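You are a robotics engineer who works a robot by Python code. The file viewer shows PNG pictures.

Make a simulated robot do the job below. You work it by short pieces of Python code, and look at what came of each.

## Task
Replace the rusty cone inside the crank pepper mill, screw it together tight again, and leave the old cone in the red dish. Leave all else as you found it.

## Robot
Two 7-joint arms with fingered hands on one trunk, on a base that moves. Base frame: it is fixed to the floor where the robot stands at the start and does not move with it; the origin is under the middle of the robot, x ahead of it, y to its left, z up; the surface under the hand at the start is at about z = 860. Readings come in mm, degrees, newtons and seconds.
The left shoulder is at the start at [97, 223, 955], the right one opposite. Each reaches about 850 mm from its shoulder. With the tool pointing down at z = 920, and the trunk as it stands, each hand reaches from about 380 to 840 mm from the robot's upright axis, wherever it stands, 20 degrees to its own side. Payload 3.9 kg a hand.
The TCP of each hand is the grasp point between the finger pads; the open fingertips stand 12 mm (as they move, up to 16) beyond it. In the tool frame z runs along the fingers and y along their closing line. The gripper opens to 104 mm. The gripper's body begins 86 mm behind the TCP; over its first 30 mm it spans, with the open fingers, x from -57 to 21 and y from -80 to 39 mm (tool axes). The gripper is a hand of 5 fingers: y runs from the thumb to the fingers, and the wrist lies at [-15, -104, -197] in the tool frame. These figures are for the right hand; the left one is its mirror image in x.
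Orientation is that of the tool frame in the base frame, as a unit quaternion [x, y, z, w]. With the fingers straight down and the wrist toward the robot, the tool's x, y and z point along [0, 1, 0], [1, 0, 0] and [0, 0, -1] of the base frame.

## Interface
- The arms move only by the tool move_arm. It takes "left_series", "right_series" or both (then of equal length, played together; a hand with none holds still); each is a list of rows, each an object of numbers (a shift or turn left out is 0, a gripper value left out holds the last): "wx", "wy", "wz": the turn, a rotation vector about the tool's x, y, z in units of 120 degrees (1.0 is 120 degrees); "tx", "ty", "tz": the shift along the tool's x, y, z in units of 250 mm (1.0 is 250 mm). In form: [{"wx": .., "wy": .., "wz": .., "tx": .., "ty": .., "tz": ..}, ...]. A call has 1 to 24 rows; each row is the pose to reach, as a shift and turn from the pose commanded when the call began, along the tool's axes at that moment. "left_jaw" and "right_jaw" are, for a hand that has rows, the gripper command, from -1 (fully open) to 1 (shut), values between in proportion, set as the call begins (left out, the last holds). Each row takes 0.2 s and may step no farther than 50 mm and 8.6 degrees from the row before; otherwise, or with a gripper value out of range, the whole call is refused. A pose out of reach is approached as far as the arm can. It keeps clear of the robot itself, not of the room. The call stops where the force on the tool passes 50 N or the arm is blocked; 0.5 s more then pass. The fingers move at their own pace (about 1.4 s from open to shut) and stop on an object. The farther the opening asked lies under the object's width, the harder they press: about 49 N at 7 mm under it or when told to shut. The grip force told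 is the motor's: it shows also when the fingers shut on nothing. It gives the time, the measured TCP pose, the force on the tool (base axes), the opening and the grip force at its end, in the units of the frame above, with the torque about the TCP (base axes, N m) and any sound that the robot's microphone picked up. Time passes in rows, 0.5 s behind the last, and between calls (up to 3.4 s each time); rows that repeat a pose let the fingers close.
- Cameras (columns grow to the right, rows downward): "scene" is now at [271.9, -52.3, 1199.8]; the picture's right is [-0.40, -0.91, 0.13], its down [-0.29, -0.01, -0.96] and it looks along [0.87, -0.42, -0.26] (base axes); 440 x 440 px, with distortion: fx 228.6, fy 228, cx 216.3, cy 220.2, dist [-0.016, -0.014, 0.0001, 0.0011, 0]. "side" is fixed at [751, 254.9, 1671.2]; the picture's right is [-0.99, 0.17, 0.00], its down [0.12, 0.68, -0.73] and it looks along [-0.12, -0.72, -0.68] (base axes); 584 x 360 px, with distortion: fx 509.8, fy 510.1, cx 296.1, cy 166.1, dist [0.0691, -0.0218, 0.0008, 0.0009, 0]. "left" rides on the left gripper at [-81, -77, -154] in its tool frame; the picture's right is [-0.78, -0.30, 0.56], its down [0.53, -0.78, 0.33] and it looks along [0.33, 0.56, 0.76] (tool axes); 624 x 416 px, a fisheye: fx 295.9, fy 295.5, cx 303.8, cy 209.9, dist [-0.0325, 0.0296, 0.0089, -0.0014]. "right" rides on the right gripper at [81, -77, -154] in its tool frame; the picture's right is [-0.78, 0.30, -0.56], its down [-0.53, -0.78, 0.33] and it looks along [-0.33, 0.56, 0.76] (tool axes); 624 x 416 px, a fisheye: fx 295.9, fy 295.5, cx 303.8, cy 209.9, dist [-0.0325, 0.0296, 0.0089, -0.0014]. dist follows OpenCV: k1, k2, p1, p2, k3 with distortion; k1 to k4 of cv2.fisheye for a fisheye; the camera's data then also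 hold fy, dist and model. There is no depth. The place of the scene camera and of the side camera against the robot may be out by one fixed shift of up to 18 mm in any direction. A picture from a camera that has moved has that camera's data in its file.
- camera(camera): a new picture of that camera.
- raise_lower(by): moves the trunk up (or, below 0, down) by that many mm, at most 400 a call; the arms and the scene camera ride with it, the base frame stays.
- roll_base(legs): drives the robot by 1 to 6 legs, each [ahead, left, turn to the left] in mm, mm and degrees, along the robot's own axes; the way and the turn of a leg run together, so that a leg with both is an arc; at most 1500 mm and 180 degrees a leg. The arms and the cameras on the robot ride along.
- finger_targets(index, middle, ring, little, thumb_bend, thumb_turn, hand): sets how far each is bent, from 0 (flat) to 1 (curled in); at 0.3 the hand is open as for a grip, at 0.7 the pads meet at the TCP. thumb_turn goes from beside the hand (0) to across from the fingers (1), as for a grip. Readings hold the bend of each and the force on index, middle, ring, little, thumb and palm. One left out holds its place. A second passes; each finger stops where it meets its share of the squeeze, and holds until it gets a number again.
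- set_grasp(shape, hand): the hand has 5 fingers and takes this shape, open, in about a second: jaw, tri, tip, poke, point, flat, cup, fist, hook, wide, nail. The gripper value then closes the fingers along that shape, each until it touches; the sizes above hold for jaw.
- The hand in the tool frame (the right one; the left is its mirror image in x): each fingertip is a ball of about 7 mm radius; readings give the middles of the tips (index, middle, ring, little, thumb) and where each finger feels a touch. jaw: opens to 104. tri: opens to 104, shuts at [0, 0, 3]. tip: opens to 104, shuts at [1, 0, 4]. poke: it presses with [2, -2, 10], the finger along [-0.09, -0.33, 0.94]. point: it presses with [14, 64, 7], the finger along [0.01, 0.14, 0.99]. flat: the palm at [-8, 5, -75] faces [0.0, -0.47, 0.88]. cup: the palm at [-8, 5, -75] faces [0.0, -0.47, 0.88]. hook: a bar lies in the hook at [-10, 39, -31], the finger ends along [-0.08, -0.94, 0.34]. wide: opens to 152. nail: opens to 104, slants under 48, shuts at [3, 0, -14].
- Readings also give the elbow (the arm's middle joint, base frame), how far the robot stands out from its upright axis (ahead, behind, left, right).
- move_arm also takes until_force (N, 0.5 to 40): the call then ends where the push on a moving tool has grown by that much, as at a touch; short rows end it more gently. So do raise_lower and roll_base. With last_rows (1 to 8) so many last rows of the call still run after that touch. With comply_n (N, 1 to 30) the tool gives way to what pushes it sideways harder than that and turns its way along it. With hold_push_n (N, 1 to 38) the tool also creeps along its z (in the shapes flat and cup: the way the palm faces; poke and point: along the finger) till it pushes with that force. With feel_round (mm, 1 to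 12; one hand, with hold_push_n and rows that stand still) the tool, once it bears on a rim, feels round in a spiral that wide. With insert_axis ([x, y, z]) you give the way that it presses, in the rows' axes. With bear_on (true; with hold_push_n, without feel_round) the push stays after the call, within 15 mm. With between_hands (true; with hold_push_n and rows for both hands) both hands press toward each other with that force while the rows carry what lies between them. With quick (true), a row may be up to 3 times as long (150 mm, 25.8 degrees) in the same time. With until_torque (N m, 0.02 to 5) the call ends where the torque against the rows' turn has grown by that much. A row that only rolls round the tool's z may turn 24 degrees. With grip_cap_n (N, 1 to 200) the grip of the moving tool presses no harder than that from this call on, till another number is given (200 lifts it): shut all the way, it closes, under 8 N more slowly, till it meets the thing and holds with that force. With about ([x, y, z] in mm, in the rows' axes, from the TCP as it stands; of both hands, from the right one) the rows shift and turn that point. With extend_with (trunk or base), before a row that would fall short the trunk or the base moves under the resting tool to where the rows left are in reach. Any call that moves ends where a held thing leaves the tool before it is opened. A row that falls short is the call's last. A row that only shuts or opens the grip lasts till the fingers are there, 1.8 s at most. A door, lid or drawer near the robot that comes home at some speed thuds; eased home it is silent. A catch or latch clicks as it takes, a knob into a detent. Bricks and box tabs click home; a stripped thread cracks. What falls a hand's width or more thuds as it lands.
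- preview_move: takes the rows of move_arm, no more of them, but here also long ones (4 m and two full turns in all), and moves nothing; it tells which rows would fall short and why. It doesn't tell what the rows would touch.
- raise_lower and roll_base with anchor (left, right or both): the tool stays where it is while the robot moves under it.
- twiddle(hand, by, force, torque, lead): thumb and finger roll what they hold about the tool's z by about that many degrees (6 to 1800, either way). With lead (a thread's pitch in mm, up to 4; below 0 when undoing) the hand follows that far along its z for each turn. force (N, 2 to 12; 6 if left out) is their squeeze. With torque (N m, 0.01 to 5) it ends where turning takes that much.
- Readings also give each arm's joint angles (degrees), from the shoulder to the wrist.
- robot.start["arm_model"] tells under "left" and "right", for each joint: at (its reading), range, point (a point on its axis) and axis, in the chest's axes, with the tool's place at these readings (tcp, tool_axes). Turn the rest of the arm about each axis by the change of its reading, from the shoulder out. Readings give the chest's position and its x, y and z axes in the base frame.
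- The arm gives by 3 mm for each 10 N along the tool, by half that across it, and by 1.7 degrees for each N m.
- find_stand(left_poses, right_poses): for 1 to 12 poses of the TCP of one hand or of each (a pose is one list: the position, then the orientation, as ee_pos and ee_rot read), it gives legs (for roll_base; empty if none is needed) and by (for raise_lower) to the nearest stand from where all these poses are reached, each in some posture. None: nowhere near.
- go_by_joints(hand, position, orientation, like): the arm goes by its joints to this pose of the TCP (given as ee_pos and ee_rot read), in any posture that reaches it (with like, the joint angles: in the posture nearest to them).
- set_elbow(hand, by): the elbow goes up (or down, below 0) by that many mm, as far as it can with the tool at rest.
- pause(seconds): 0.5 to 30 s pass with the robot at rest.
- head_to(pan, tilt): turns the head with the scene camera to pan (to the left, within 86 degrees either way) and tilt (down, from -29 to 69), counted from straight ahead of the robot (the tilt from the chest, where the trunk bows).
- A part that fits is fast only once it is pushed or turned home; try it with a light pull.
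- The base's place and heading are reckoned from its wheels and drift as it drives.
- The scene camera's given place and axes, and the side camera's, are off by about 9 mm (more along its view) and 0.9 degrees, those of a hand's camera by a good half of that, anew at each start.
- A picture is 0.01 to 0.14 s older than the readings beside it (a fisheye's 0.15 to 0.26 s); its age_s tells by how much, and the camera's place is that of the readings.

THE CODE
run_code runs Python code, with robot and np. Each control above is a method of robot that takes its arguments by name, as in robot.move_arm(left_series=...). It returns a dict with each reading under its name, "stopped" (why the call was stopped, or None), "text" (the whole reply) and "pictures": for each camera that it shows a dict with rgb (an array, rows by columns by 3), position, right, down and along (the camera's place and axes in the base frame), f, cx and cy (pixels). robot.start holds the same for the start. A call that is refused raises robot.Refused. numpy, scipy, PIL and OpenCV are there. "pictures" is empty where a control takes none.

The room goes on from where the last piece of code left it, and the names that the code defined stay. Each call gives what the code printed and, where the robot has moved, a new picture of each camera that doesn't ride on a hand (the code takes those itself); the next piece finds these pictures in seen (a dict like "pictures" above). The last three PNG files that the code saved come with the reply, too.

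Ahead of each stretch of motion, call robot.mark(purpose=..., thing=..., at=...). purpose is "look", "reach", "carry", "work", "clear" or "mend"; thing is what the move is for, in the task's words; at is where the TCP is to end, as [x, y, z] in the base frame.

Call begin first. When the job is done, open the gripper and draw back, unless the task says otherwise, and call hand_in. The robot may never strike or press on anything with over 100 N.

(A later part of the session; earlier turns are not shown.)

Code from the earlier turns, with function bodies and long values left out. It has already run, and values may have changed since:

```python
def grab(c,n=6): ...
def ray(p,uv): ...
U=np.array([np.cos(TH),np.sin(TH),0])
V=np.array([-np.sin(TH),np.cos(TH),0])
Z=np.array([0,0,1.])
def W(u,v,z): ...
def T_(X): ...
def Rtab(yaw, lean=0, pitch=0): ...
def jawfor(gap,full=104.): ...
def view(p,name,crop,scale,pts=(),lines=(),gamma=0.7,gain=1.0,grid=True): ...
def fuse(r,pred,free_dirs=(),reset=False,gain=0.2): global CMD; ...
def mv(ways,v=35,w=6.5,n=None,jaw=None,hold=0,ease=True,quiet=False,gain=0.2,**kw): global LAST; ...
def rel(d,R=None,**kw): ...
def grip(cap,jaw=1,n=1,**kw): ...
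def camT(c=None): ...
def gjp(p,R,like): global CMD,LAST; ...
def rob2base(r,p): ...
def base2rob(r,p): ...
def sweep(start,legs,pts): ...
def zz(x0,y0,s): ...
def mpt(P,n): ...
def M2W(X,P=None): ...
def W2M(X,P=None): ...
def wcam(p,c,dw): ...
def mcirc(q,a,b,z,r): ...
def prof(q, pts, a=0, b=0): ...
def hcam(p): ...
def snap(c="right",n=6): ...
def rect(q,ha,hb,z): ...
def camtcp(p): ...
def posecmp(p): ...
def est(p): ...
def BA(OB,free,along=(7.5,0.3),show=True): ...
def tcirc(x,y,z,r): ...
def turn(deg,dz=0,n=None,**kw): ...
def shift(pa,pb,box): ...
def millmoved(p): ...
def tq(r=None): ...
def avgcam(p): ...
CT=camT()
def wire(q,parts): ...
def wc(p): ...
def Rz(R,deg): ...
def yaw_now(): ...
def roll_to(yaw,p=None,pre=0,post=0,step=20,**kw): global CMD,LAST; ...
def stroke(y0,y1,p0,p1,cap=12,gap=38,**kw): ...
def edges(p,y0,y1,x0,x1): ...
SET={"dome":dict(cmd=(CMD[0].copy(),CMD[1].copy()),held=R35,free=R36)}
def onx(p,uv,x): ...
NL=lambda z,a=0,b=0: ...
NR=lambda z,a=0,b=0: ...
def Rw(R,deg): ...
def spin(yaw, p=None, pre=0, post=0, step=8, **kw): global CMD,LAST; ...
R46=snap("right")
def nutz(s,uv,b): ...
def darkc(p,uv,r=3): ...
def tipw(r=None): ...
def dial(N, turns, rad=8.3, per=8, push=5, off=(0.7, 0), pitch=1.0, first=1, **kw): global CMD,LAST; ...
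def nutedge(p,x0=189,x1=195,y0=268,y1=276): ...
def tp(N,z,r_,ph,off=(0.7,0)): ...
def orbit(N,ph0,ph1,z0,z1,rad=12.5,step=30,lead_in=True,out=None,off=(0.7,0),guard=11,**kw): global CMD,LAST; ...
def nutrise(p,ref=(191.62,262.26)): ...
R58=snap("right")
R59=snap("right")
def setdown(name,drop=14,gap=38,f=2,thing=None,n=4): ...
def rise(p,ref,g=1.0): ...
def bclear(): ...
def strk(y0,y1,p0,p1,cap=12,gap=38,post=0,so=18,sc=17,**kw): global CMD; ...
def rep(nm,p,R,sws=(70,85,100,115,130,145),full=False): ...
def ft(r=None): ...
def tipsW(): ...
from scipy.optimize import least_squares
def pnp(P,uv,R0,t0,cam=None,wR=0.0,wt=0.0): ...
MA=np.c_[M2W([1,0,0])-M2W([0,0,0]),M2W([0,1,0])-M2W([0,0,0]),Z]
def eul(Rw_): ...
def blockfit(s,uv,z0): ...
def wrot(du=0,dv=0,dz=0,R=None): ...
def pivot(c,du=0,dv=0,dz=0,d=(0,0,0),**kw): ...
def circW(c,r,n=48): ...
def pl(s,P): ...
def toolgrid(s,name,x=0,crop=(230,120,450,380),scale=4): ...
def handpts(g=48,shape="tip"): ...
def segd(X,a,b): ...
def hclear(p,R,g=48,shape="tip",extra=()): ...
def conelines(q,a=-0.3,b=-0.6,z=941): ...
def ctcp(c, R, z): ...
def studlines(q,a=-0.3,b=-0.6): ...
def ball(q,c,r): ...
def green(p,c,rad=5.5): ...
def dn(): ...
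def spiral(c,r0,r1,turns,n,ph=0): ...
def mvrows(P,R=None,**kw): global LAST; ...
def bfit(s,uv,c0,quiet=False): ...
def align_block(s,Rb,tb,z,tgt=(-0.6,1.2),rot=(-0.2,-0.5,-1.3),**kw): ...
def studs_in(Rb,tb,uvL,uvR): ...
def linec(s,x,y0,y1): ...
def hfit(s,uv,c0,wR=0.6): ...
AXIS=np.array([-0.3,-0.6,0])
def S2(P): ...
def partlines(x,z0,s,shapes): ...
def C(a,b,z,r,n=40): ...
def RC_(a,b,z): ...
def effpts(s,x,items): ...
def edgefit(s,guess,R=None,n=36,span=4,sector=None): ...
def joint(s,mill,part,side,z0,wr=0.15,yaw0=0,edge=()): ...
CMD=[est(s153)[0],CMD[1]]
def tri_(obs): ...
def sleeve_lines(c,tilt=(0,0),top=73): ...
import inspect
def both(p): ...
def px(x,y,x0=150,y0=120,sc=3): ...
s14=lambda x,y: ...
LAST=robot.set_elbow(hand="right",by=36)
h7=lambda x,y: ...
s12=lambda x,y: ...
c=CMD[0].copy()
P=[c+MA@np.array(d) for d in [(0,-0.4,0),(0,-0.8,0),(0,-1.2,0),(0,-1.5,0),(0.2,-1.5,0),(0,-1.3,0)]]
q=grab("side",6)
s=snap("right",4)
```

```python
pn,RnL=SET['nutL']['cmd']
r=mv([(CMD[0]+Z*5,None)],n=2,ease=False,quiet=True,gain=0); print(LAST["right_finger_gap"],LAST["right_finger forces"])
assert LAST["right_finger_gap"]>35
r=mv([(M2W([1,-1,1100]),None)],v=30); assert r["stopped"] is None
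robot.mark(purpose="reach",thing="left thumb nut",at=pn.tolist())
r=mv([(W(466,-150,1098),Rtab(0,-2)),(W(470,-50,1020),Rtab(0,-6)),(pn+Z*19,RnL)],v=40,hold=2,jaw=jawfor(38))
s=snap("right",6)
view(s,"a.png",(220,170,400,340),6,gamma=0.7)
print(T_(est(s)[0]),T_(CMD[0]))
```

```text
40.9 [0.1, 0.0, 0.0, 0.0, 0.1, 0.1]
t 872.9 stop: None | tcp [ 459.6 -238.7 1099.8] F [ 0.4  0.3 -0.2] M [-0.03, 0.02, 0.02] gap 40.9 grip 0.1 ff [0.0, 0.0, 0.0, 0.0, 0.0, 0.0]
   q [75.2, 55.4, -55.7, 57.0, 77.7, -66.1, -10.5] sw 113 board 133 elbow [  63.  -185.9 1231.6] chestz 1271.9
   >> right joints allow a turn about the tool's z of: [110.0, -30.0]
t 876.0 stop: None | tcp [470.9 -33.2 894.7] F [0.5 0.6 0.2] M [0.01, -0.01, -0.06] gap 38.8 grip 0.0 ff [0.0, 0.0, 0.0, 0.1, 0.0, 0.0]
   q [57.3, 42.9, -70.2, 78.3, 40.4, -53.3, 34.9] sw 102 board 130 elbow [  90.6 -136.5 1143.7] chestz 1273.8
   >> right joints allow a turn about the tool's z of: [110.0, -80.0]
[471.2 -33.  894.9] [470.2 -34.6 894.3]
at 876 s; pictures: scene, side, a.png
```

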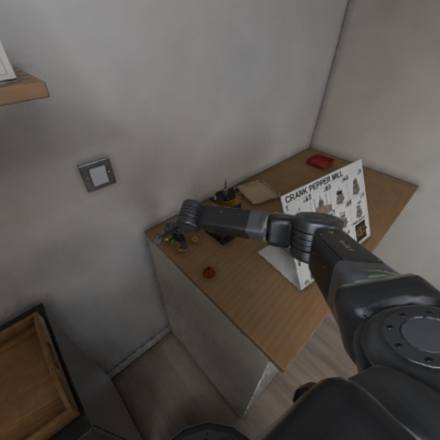

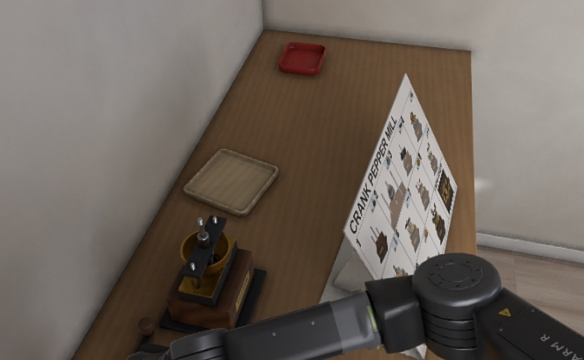

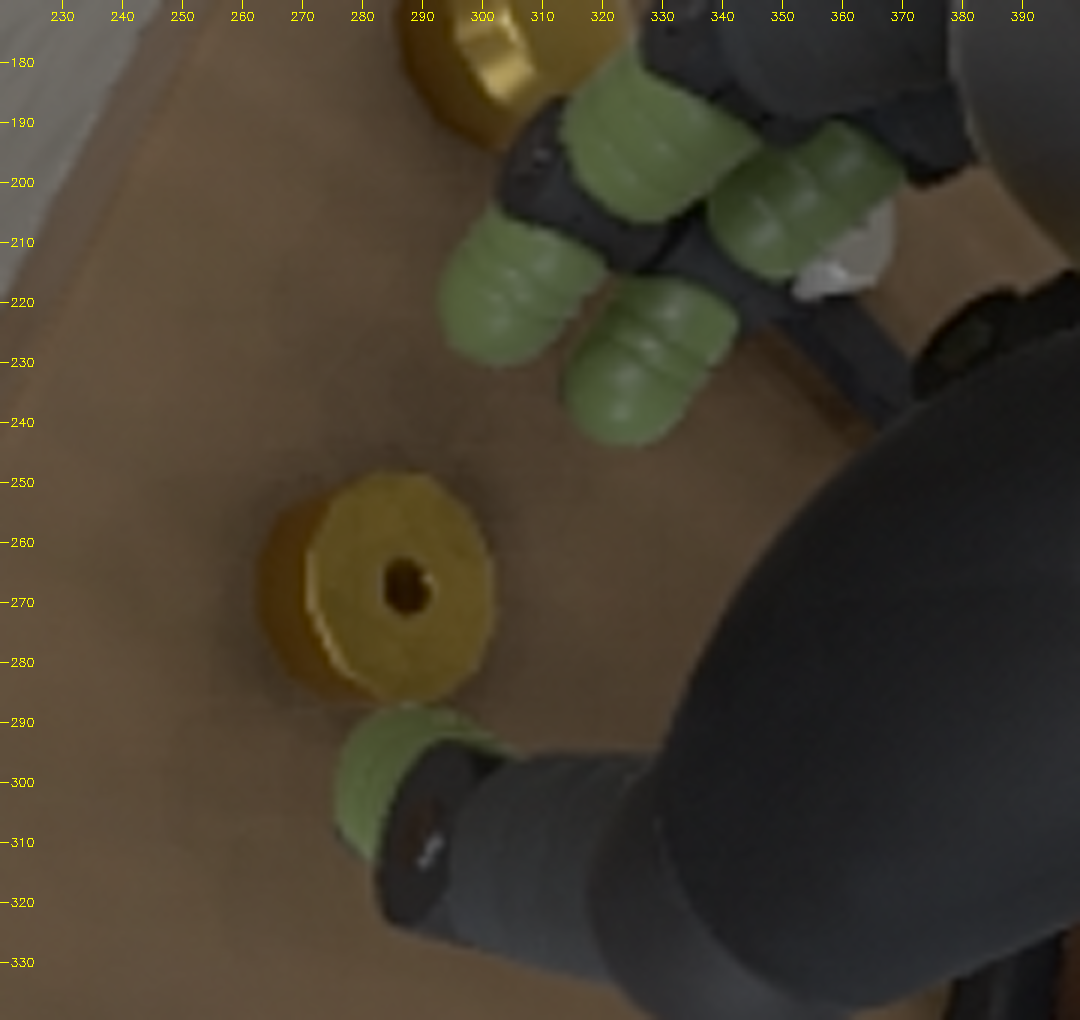

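```python
def offs_(p,uv,z):
    p_,R_=est(p); d=R_@ray(CT,np.array(uv,float)); o=p_+R_@np.array(CT["position"],float); X=o+d*(z-o[2])/d[2]; return T_(X)-T_(p_)
h6=lambda x,y:px(x,y,220,170,6)
a0=offs_(SET['nutL']['free'],h6(504,537),875); a1=offs_(s,h6(407,585),875); print(a0,a1)
d=a1-np.array([a0[0],a0[1],0]); print(d)
tg=T_(est(s)[0])+d; print(tg)
cmdT=T_(CMD[0])+d*np.array([0.6,0.6,1.0]); print(cmdT)
r=mv([(W(*cmdT),None)],n=5,ease=False,until_force=3,hold=1,gain=0)
s=snap("right",6)
view(s,"a.png",(220,170,400,340),6,gamma=0.7)
print(T_(est(s)[0]),T_(CMD[0]))
```

```text
[0.4 0.6 0.1] [ -0.3  -3.4 -19.9]
[ -0.6  -4.  -19.9]
[470.5 -37.1 875. ]
[469.8 -37.1 874.4]
t 877.5 stop: None | tcp [470.4 -36.8 874.8] F [0.  0.  0.3] M [-0.01, 0.03, 0.0] gap 38.8 grip 0.1 ff [0.1, 0.0, 0.0, 0.0, 0.0, 0.1]
   q [55.5, 42.3, -70.3, 76.2, 39.3, -50.8, 34.9] sw 101 board 129 elbow [  86.  -135.2 1133.6] chestz 1273.8
   >> right joints allow a turn about the tool's z of: [110.0, -70.0]
[470.1 -36.  874.3] [469.8 -37.1 874.4]
at 878 s; pictures: scene, side, a.png
```

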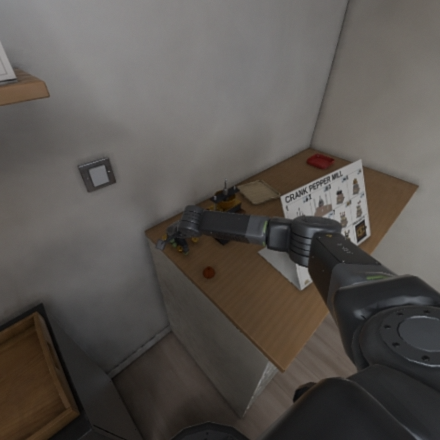

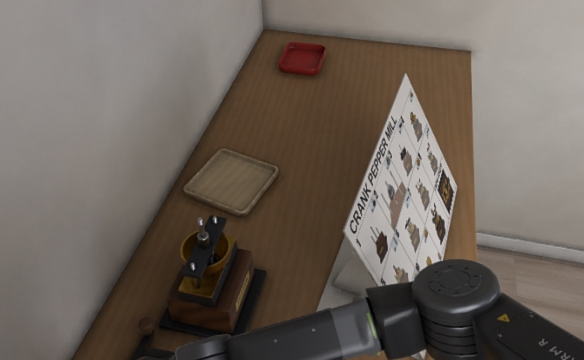

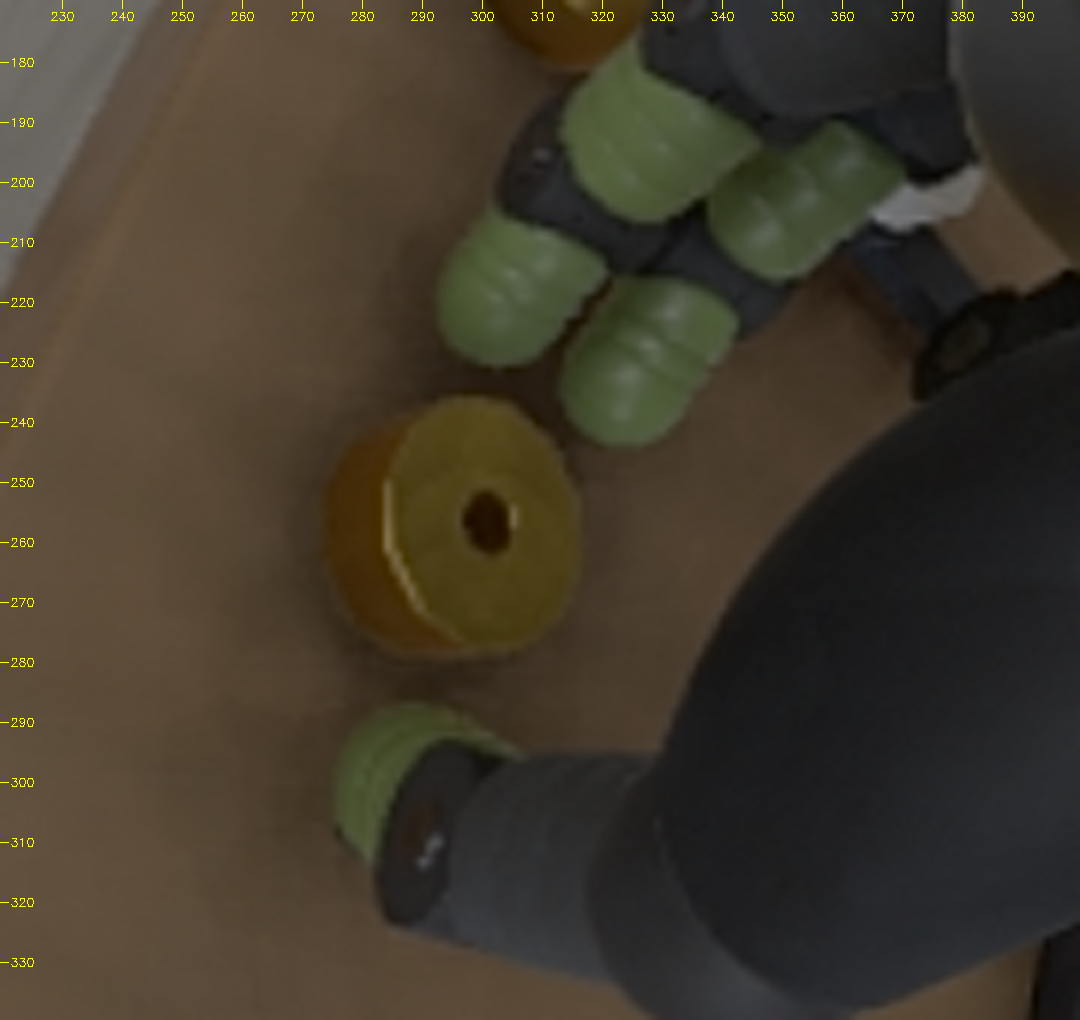

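```python
r=rel(V*1.5+U*0.3+Z*0.3,n=1,ease=False,hold=6,jaw=1,grip_cap_n=12)
print(LAST["right_fingertips"])
s=snap("right",6)
view(s,"a.png",(220,170,400,340),6,gamma=0.7)
print(T_(est(s)[0]),T_(CMD[0]))
```

```text
t 879.4 stop: None | tcp [469.5 -36.9 874.9] F [ 0.5 -0.1  0. ] M [0.01, 0.0, 0.0] gap 20.1 grip 8.4 ff [3.6, 2.8, 0.1, 0.1, 6.0, 0.0]
   q [55.6, 42.2, -70.3, 76.3, 39.3, -50.9, 34.9] sw 101 board 129 elbow [  89.  -137.8 1134.2] chestz 1273.8
   >> right_touch: [[5.8, 11.9, 3.9], [-6.3, 10.0, 2.7], -, -, [-0.1, -13.7, 3.4]]
   >> right joints allow a turn about the tool's z of: [110.0, -70.0]
[[9.3, 17.3, 3.6], [-8.4, 14.3, 3.0], [-24.6, -6.6, -59.3], [-35.4, -8.1, -65.7], [0.0, -17.2, 2.9]]
[469.  -35.8 874.8] [470.1 -35.6 874.7]
at 879 s; pictures: scene, side, a.png
```

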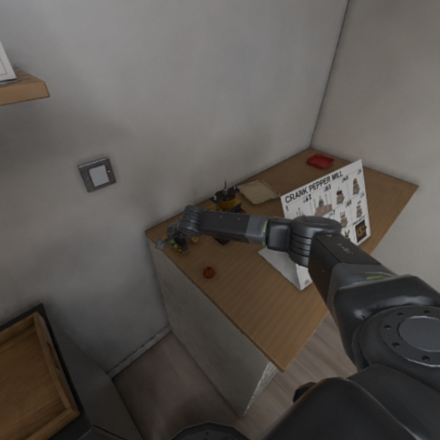

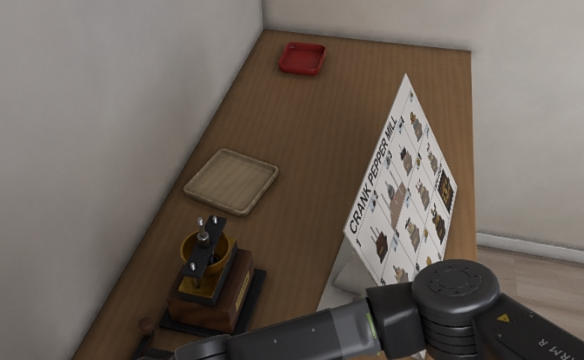

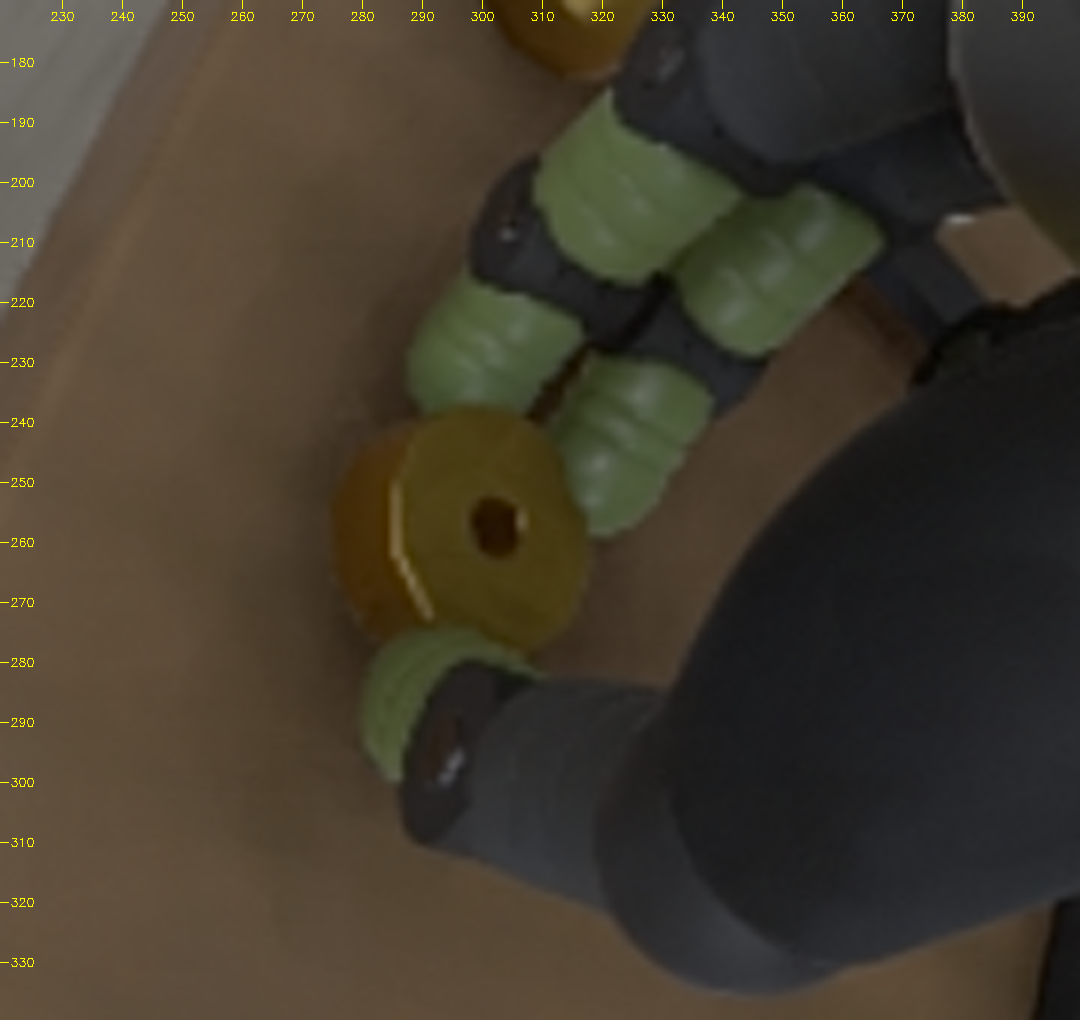

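```python
Rn_=Rtab(4,-8)
print(hclear(NL(1035),Rn_,38,"tri"))
robot.mark(purpose="carry",thing="left thumb nut",at=NL(1038.5).tolist())
r=rel(Z*12,n=3,ease=False,quiet=True); print(LAST["right_finger_gap"],LAST["right_finger forces"])
assert LAST["right_finger_gap"]>16 and LAST["right_finger forces"][4]>6
r=mv([(W(469,-42,1000),None),(W(466,-95,1060),Rn_),(NL(1064,-0.3,8),Rn_),(NL(1050,-0.6,-1.5),Rn_)],v=32,hold=2)
s=snap("right",6); q=grab("side",6)
view(s,"a.png",(220,190,400,340),6,gamma=0.6)
view(q,"b.png",(168,215,228,285),14,gamma=0.55)
print(W2M(est(s)[0]),W2M(CMD[0]))
```

```text
{'board': 119, 'studL': 15, 'studR': 73, 'shaft': 4, 'zmin': 1022}
18.8 [4.2, 3.3, 0.0, 0.0, 7.8, 0.1]
t 884.2 stop: None | tcp [ 462.5 -191.1 1051.3] F [-0.4  0.1 -0.2] M [0.01, 0.0, -0.02] gap 17.8 grip 12.2 ff [6.2, 5.3, 0.0, 0.0, 10.6, 0.0]
   q [70.5, 56.6, -61.8, 71.1, 68.0, -60.3, -0.2] sw 106 board 106 elbow [  53.1 -187.8 1214.8] chestz 1270.6
   >> right_touch: [[6.1, 11.4, 3.8], [-6.1, 10.6, 2.7], -, -, [0.4, -12.7, 2.6]]
   >> right joints allow a turn about the tool's z of: [120.0, -50.0]
[   1.1   47.3 1051.4] [  -0.2   46.5 1050.3]
at 884 s; pictures: scene, side, a.png, b.png
```

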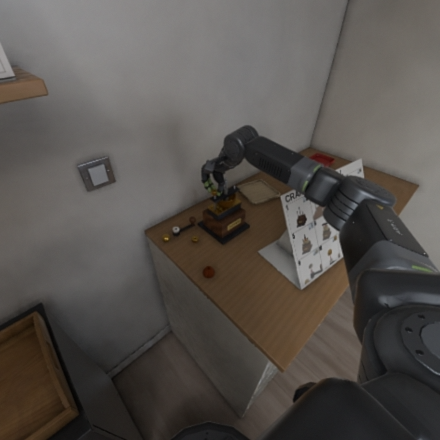

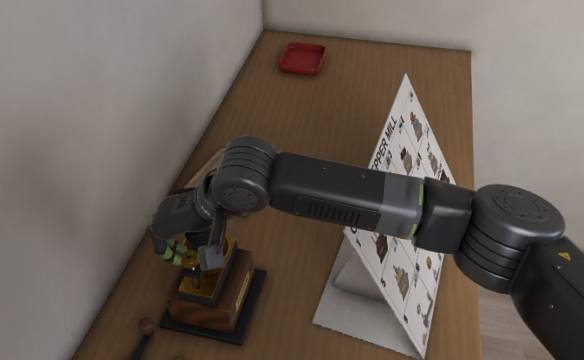

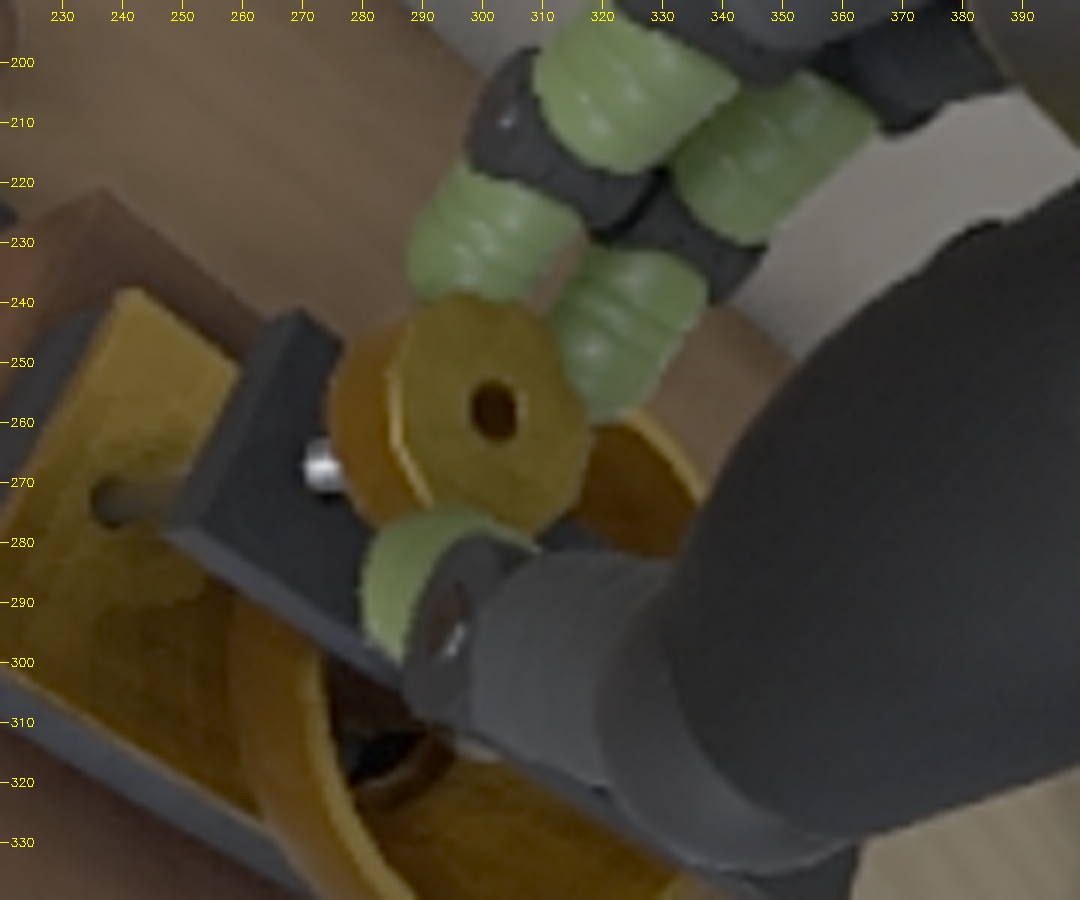

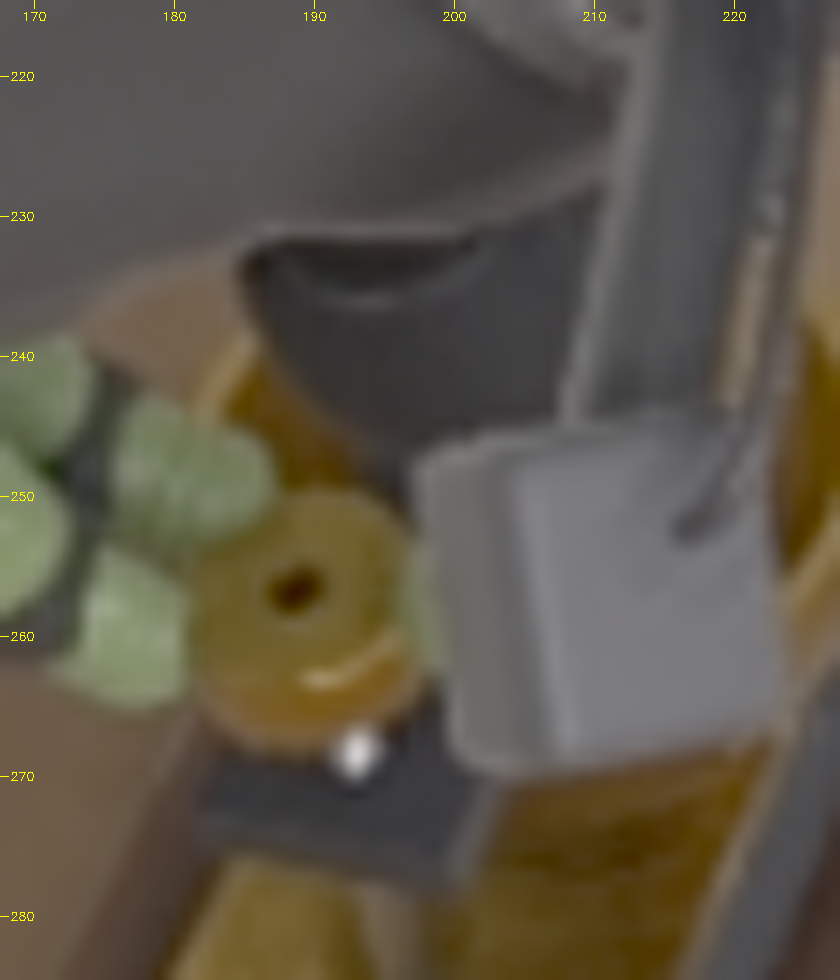

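```python
REFL=np.array([191.62,262.26])
def nutfit(s,q,b,ref,uvq,top_uv,mill,z0,extra=()):
    cq=darkc(q,uvq,r=3); corr=ref-S2(M2W(AXIS+[0,b,1034.8])); print("side hole",cq,"corr",corr)
    x=joint(s,mill,[((0,b,0),top_uv)]+list(extra),[((0,b,0),cq-corr)],z0,wr=3); return x
h6=lambda x,y:px(x,y,220,190,6)
tu=darkc(s,h6(493,411),r=7); print(tu,h6(493,411))
mill=[((0,47.8,1019.5),h6(322,468)),((0,47.8,966.3),h6(112,502))]
x=nutfit(s,q,47.8,REFL,(188.7,256.7),tu,mill,1051)
NSH=lambda b:[C(0,b,0,12.5),C(0,b,-15.3,12.5),C(0,b,0,3),C(0,b,-15.3,3)]
L1,L2=partlines(x,1051,s,NSH(47.8))
x0=x.copy(); x0[6:]=0; L3,L4=partlines(x0,0,s,[C(0,47.8,1019.5,3),C(0,47.8,1030,3),C(0,47.8,966.3,3.8)])
view(s,"a.png",(230,220,340,300),9,gamma=0.6,lines=L1+L3)
```

```text
[301.8 258.3] [301.8 258.1]
side hole [188.7 256.7] corr [-0.2  0.3]
res [1.2, -0.6, -1.9, 0.8, 0.1, -0.0, 0.1, 0.2]
 cam corr [-0.6  1.1  0.4  0.6  0.4 -0. ]  part a,b,z [   1.4    0.9 1048.8] rot [-0.   0.  -1.1]
at 884 s; pictures: a.png
```

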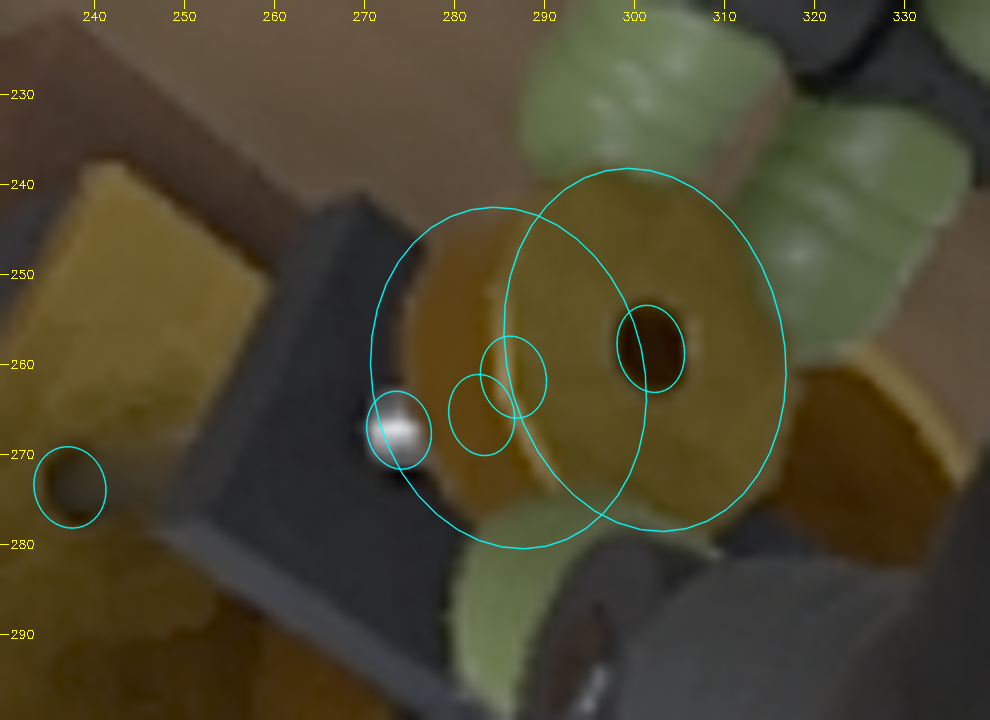

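```python
for k in ['R44','R45','R46','R47','R48','R49','R50','R51','R52','R54','R55','R56','R57','R58','R59','R61','R62','R63','R67','R68','R71']:
    p=globals()[k]
    try:
        p_,R_=est(p); y=R_[:,1]; print(k,round(p['t']),W2M(p_),'yaw %.0f'%np.degrees(np.arctan2(y@V,y@U)),'lean %.1f'%np.degrees(np.arcsin(R_[2,0])),'gap %.0f'%(p['tips'][0][1]-p['tips'][4][1]))
    except Exception as e: print(k,e)
```

```text
R44 313 [  -1.    46.7 1049.7] yaw -50 lean -8.3 gap 53
R45 315 [   0.2   48.3 1032.4] yaw -50 lean -8.3 gap 32
R46 319 [   0.4   48.1 1032.2] yaw -18 lean -8.3 gap 33
R47 321 [  -0.3   47.8 1033. ] yaw 30 lean -7.9 gap 33
R48 346 [   0.    48.7 1034.3] yaw 48 lean -8.1 gap 32
R49 373 [   0.3   46.8 1037.4] yaw 46 lean -7.8 gap 33
R50 only integers, slices (`:`), ellipsis (`...`), numpy.newaxis (`None`) and integer or boolean arrays are valid indices
R51 382 [ -73.6   63.4 1031.1] yaw -25 lean 0.1 gap 32
R52 387 [ -69.4   64.1 1028.1] yaw -25 lean 0.2 gap 35
R54 393 [ -78.1   61.9 1031.3] yaw -25 lean -0.0 gap 27
R55 401 [ -74.3   66.  1037.6] yaw -25 lean 0.1 gap 26
R56 404 [ -90.6   63.4 1036.2] yaw -25 lean -0.1 gap 31
R57 407 [   0.1   47.9 1054.7] yaw -25 lean -8.3 gap 55
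R58 410 [   0.2   48.  1038. ] yaw -25 lean -8.2 gap 34
R59 412 [  -0.4   47.8 1055.3] yaw -5 lean -8.2 gap 31
R61 420 [   0.5  -45.7 1054.3] yaw -40 lean 0.1 gap 52
R62 425 [  -1.6  -49.  1034.7] yaw -32 lean -0.0 gap 33
R63 432 [ -87.8  -32.2 1032.7] yaw -25 lean -0.1 gap 32
R67 450 [  -0.1  -44.9 1051.5] yaw -51 lean -2.7 gap 52
R68 480 [  -1.4  -45.5 1037.1] yaw 9 lean -4.1 gap 29
R71 568 [  -1.1  -47.9 1053.4] yaw 1 lean -4.0 gap 33
at 884 s; pictures: none, as the robot has not moved
```

```python
view(R58,"a.png",(220,190,400,340),6,gamma=0.6)
view(R59,"b.png",(220,190,400,340),6,gamma=0.6)
view(R46,"c.png",(220,190,400,340),6,gamma=0.6)
```

```text
at 884 s; pictures: a.png, b.png, c.png
```

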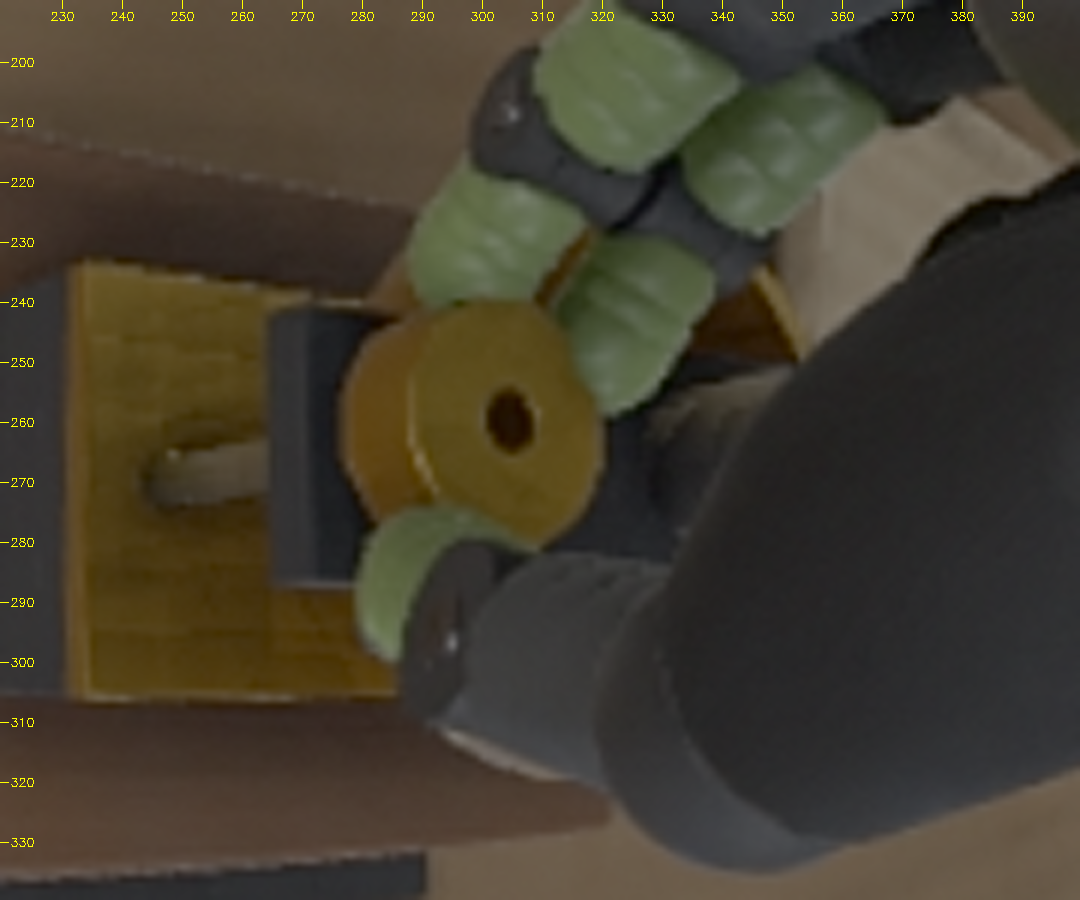

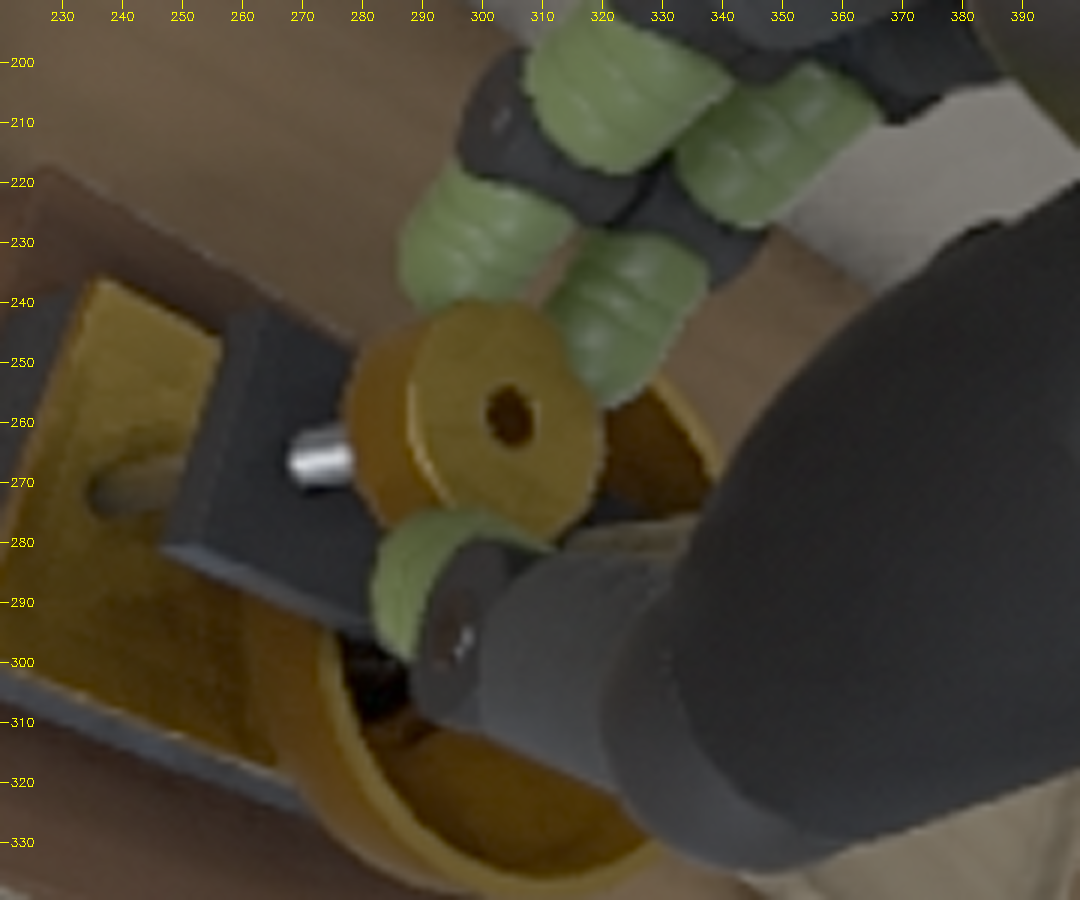

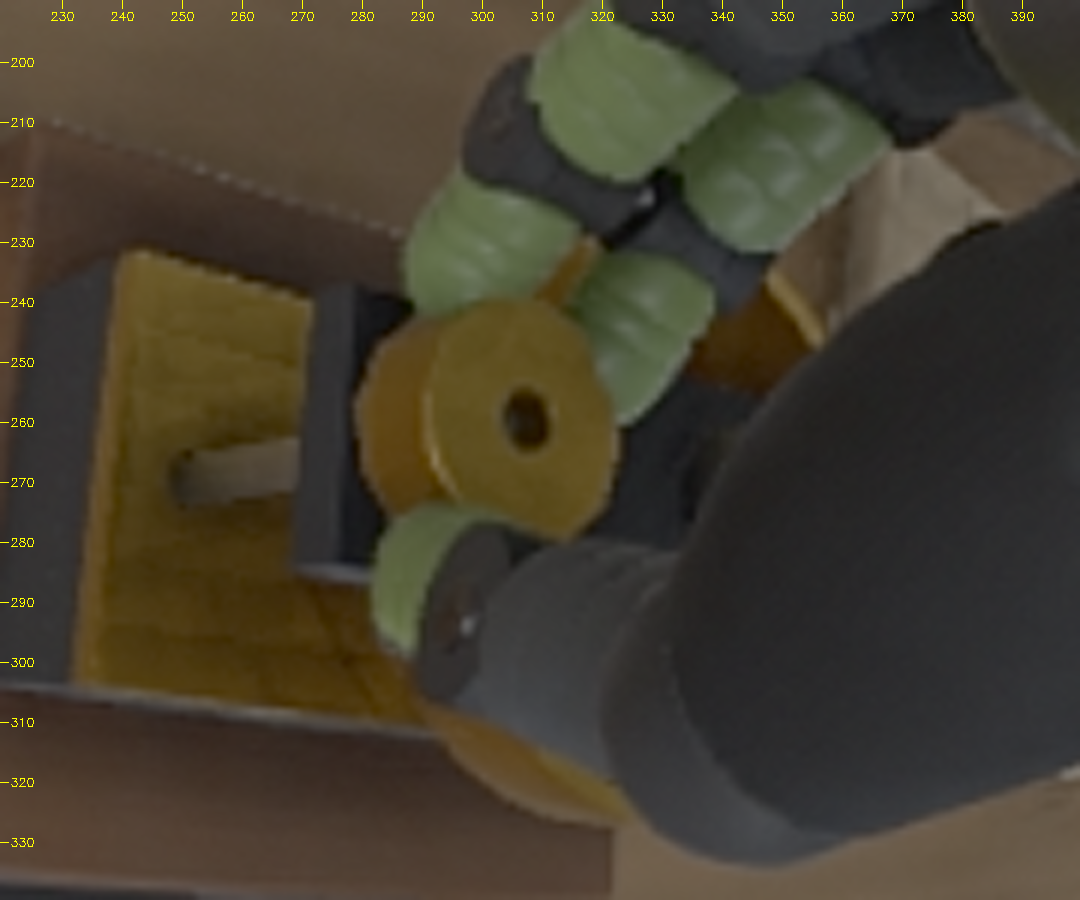

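```python
r=rel(MA@np.array([-1.2,-1.8,-2.5]),n=2,ease=False,hold=1,quiet=True)
q=grab("side",6); s=snap("right",4); cq=darkc(q,(189.6,257.2),r=3); zt=W2M(est(s)[0])[2]
def sideab(cq,ref,b,z):
    f=lambda ab:S2(M2W(AXIS+[ab[0],b+ab[1],z]))-S2(M2W(AXIS+[0,b,1034.8]))+ref-cq
    return least_squares(f,[0,0]).x.round(2)
print(cq,W2M(est(s)[0]),W2M(CMD[0]),sideab(cq,REFL,47.8,zt),sideab(cq,REFL,47.8,zt-1))
view(s,"a.png",(220,190,400,340),6,gamma=0.6)
view(q,"b.png",(168,215,228,285),14,gamma=0.55)
```

```text
[191.1 256.7] [  -0.8   44.2 1047.6] [  -1.4   44.7 1047.8] [-0.8 -0.8] [-0.3 -1.5]
at 885 s; pictures: scene, side, a.png, b.png
```

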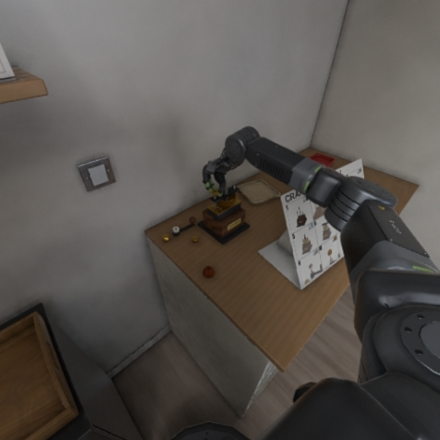

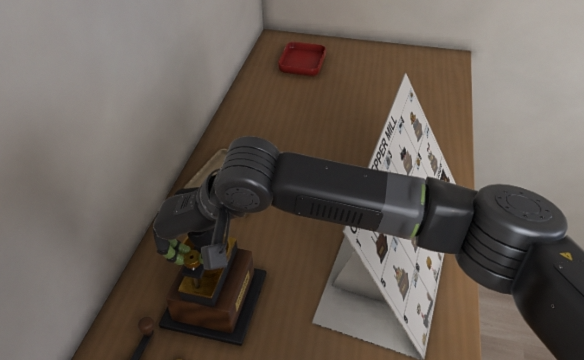

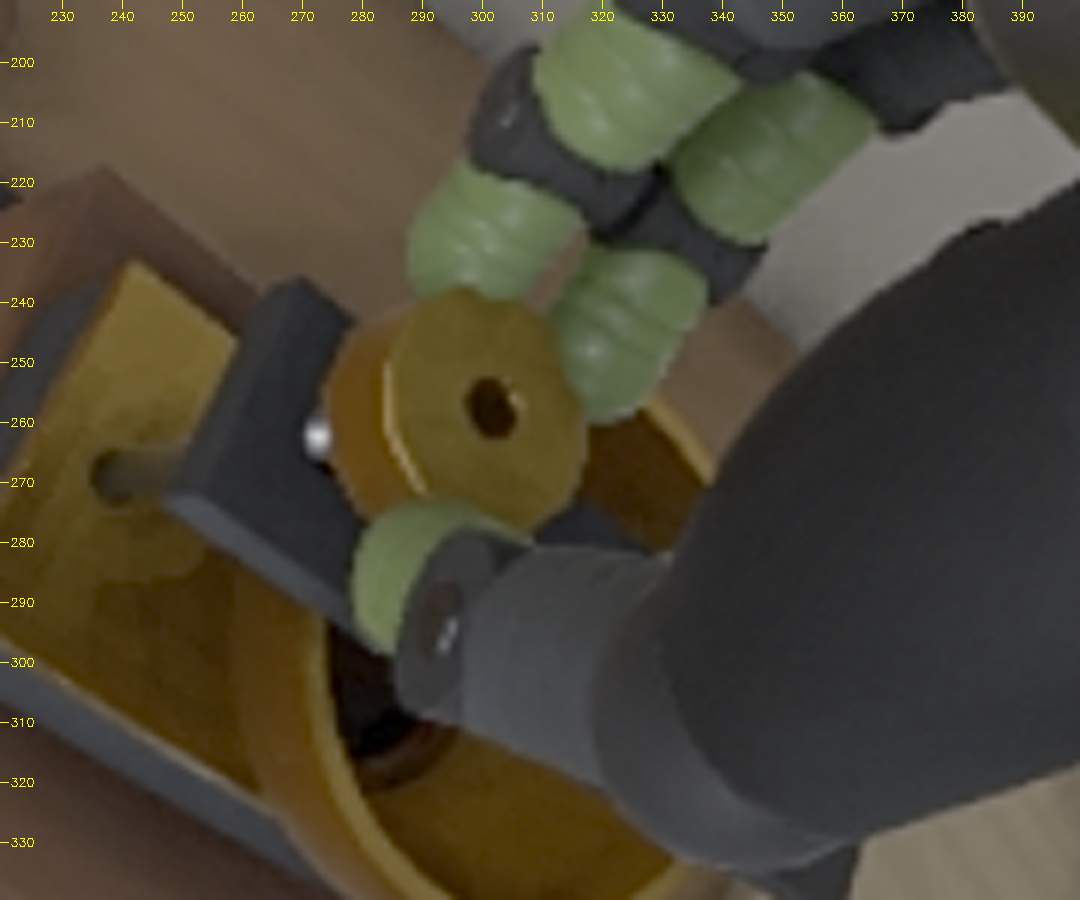

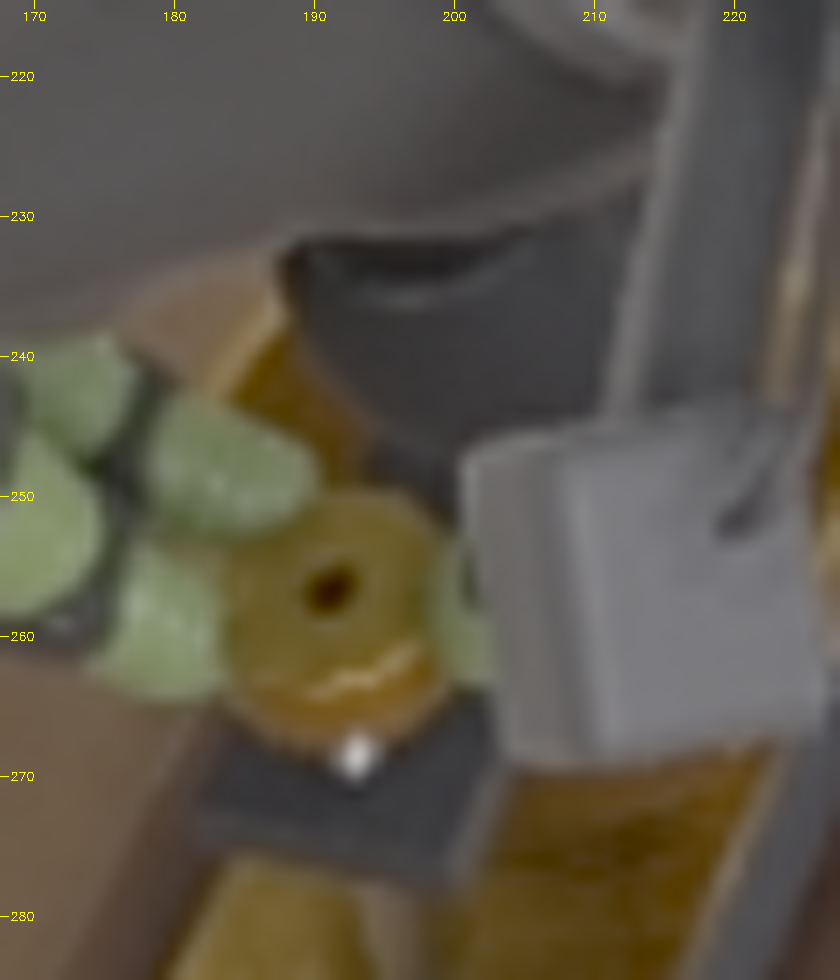

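```python
p1=CMD[0]+MA@np.array([0.6,1.1,-1.0])
r=mv([(p1,None)],n=1,ease=False,gain=0,quiet=True)
r=rel(-Z*9,n=6,ease=False,until_force=2.5,hold=1)
q=grab("side",6); s=snap("right",4); zt=W2M(est(s)[0])[2]
def sidehole(q,ref,b,z):
    g=S2(M2W(AXIS+[0,b,z]))-S2(M2W(AXIS+[0,b,1034.8]))+ref; return darkc(q,g,r=3)
cq=sidehole(q,REFL,47.8,zt)
print(cq,W2M(est(s)[0]),W2M(CMD[0]),sideab(cq,REFL,47.8,zt),sideab(cq,REFL,47.8,zt-1),ft())
view(s,"a.png",(220,190,400,340),6,gamma=0.6)
view(q,"b.png",(168,215,228,285),14,gamma=0.55)
```

```text
t 886.7 stop: stopped in row 4 (right hand): the force on the tool changed by as much as was asked; the commanded pose now lies on the row's line, as far along as the tool got | tcp [ 460.6 -193.8 1045.7] F [0.4 1.3 0.4] M [-0.05, -0.01, 0.01] gap 18.0 grip 11.8 ff [6.6, 5.7, 0.0, 0.0, 9.8, 0.1]
   q [69.7, 57.0, -61.7, 71.3, 68.1, -59.7, -0.3] sw 105 board 102 elbow [  51.8 -189.  1215.3] chestz 1270.5
   >> right_touch: [[6.5, 11.2, 3.4], [-6.5, 9.6, 2.4], -, -, [-0.3, -13.2, 3.5]]
   >> right joints allow a turn about the tool's z of: [120.0, -50.0]
   >> stopped in row 4 (right hand): the force on the tool changed by as much as was asked; the commanded pose now lies on the row's line, as far along as the tool got
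[191.4 257.9] [  -0.8   45.2 1045.6] [  -0.8   45.8 1045.7] [-1.1 -0.1] [-0.7 -0.8] ([0.4, 1.3, 0.4], [-0.04, -0.03, 0.01])
at 887 s; pictures: scene, side, a.png, b.png
```

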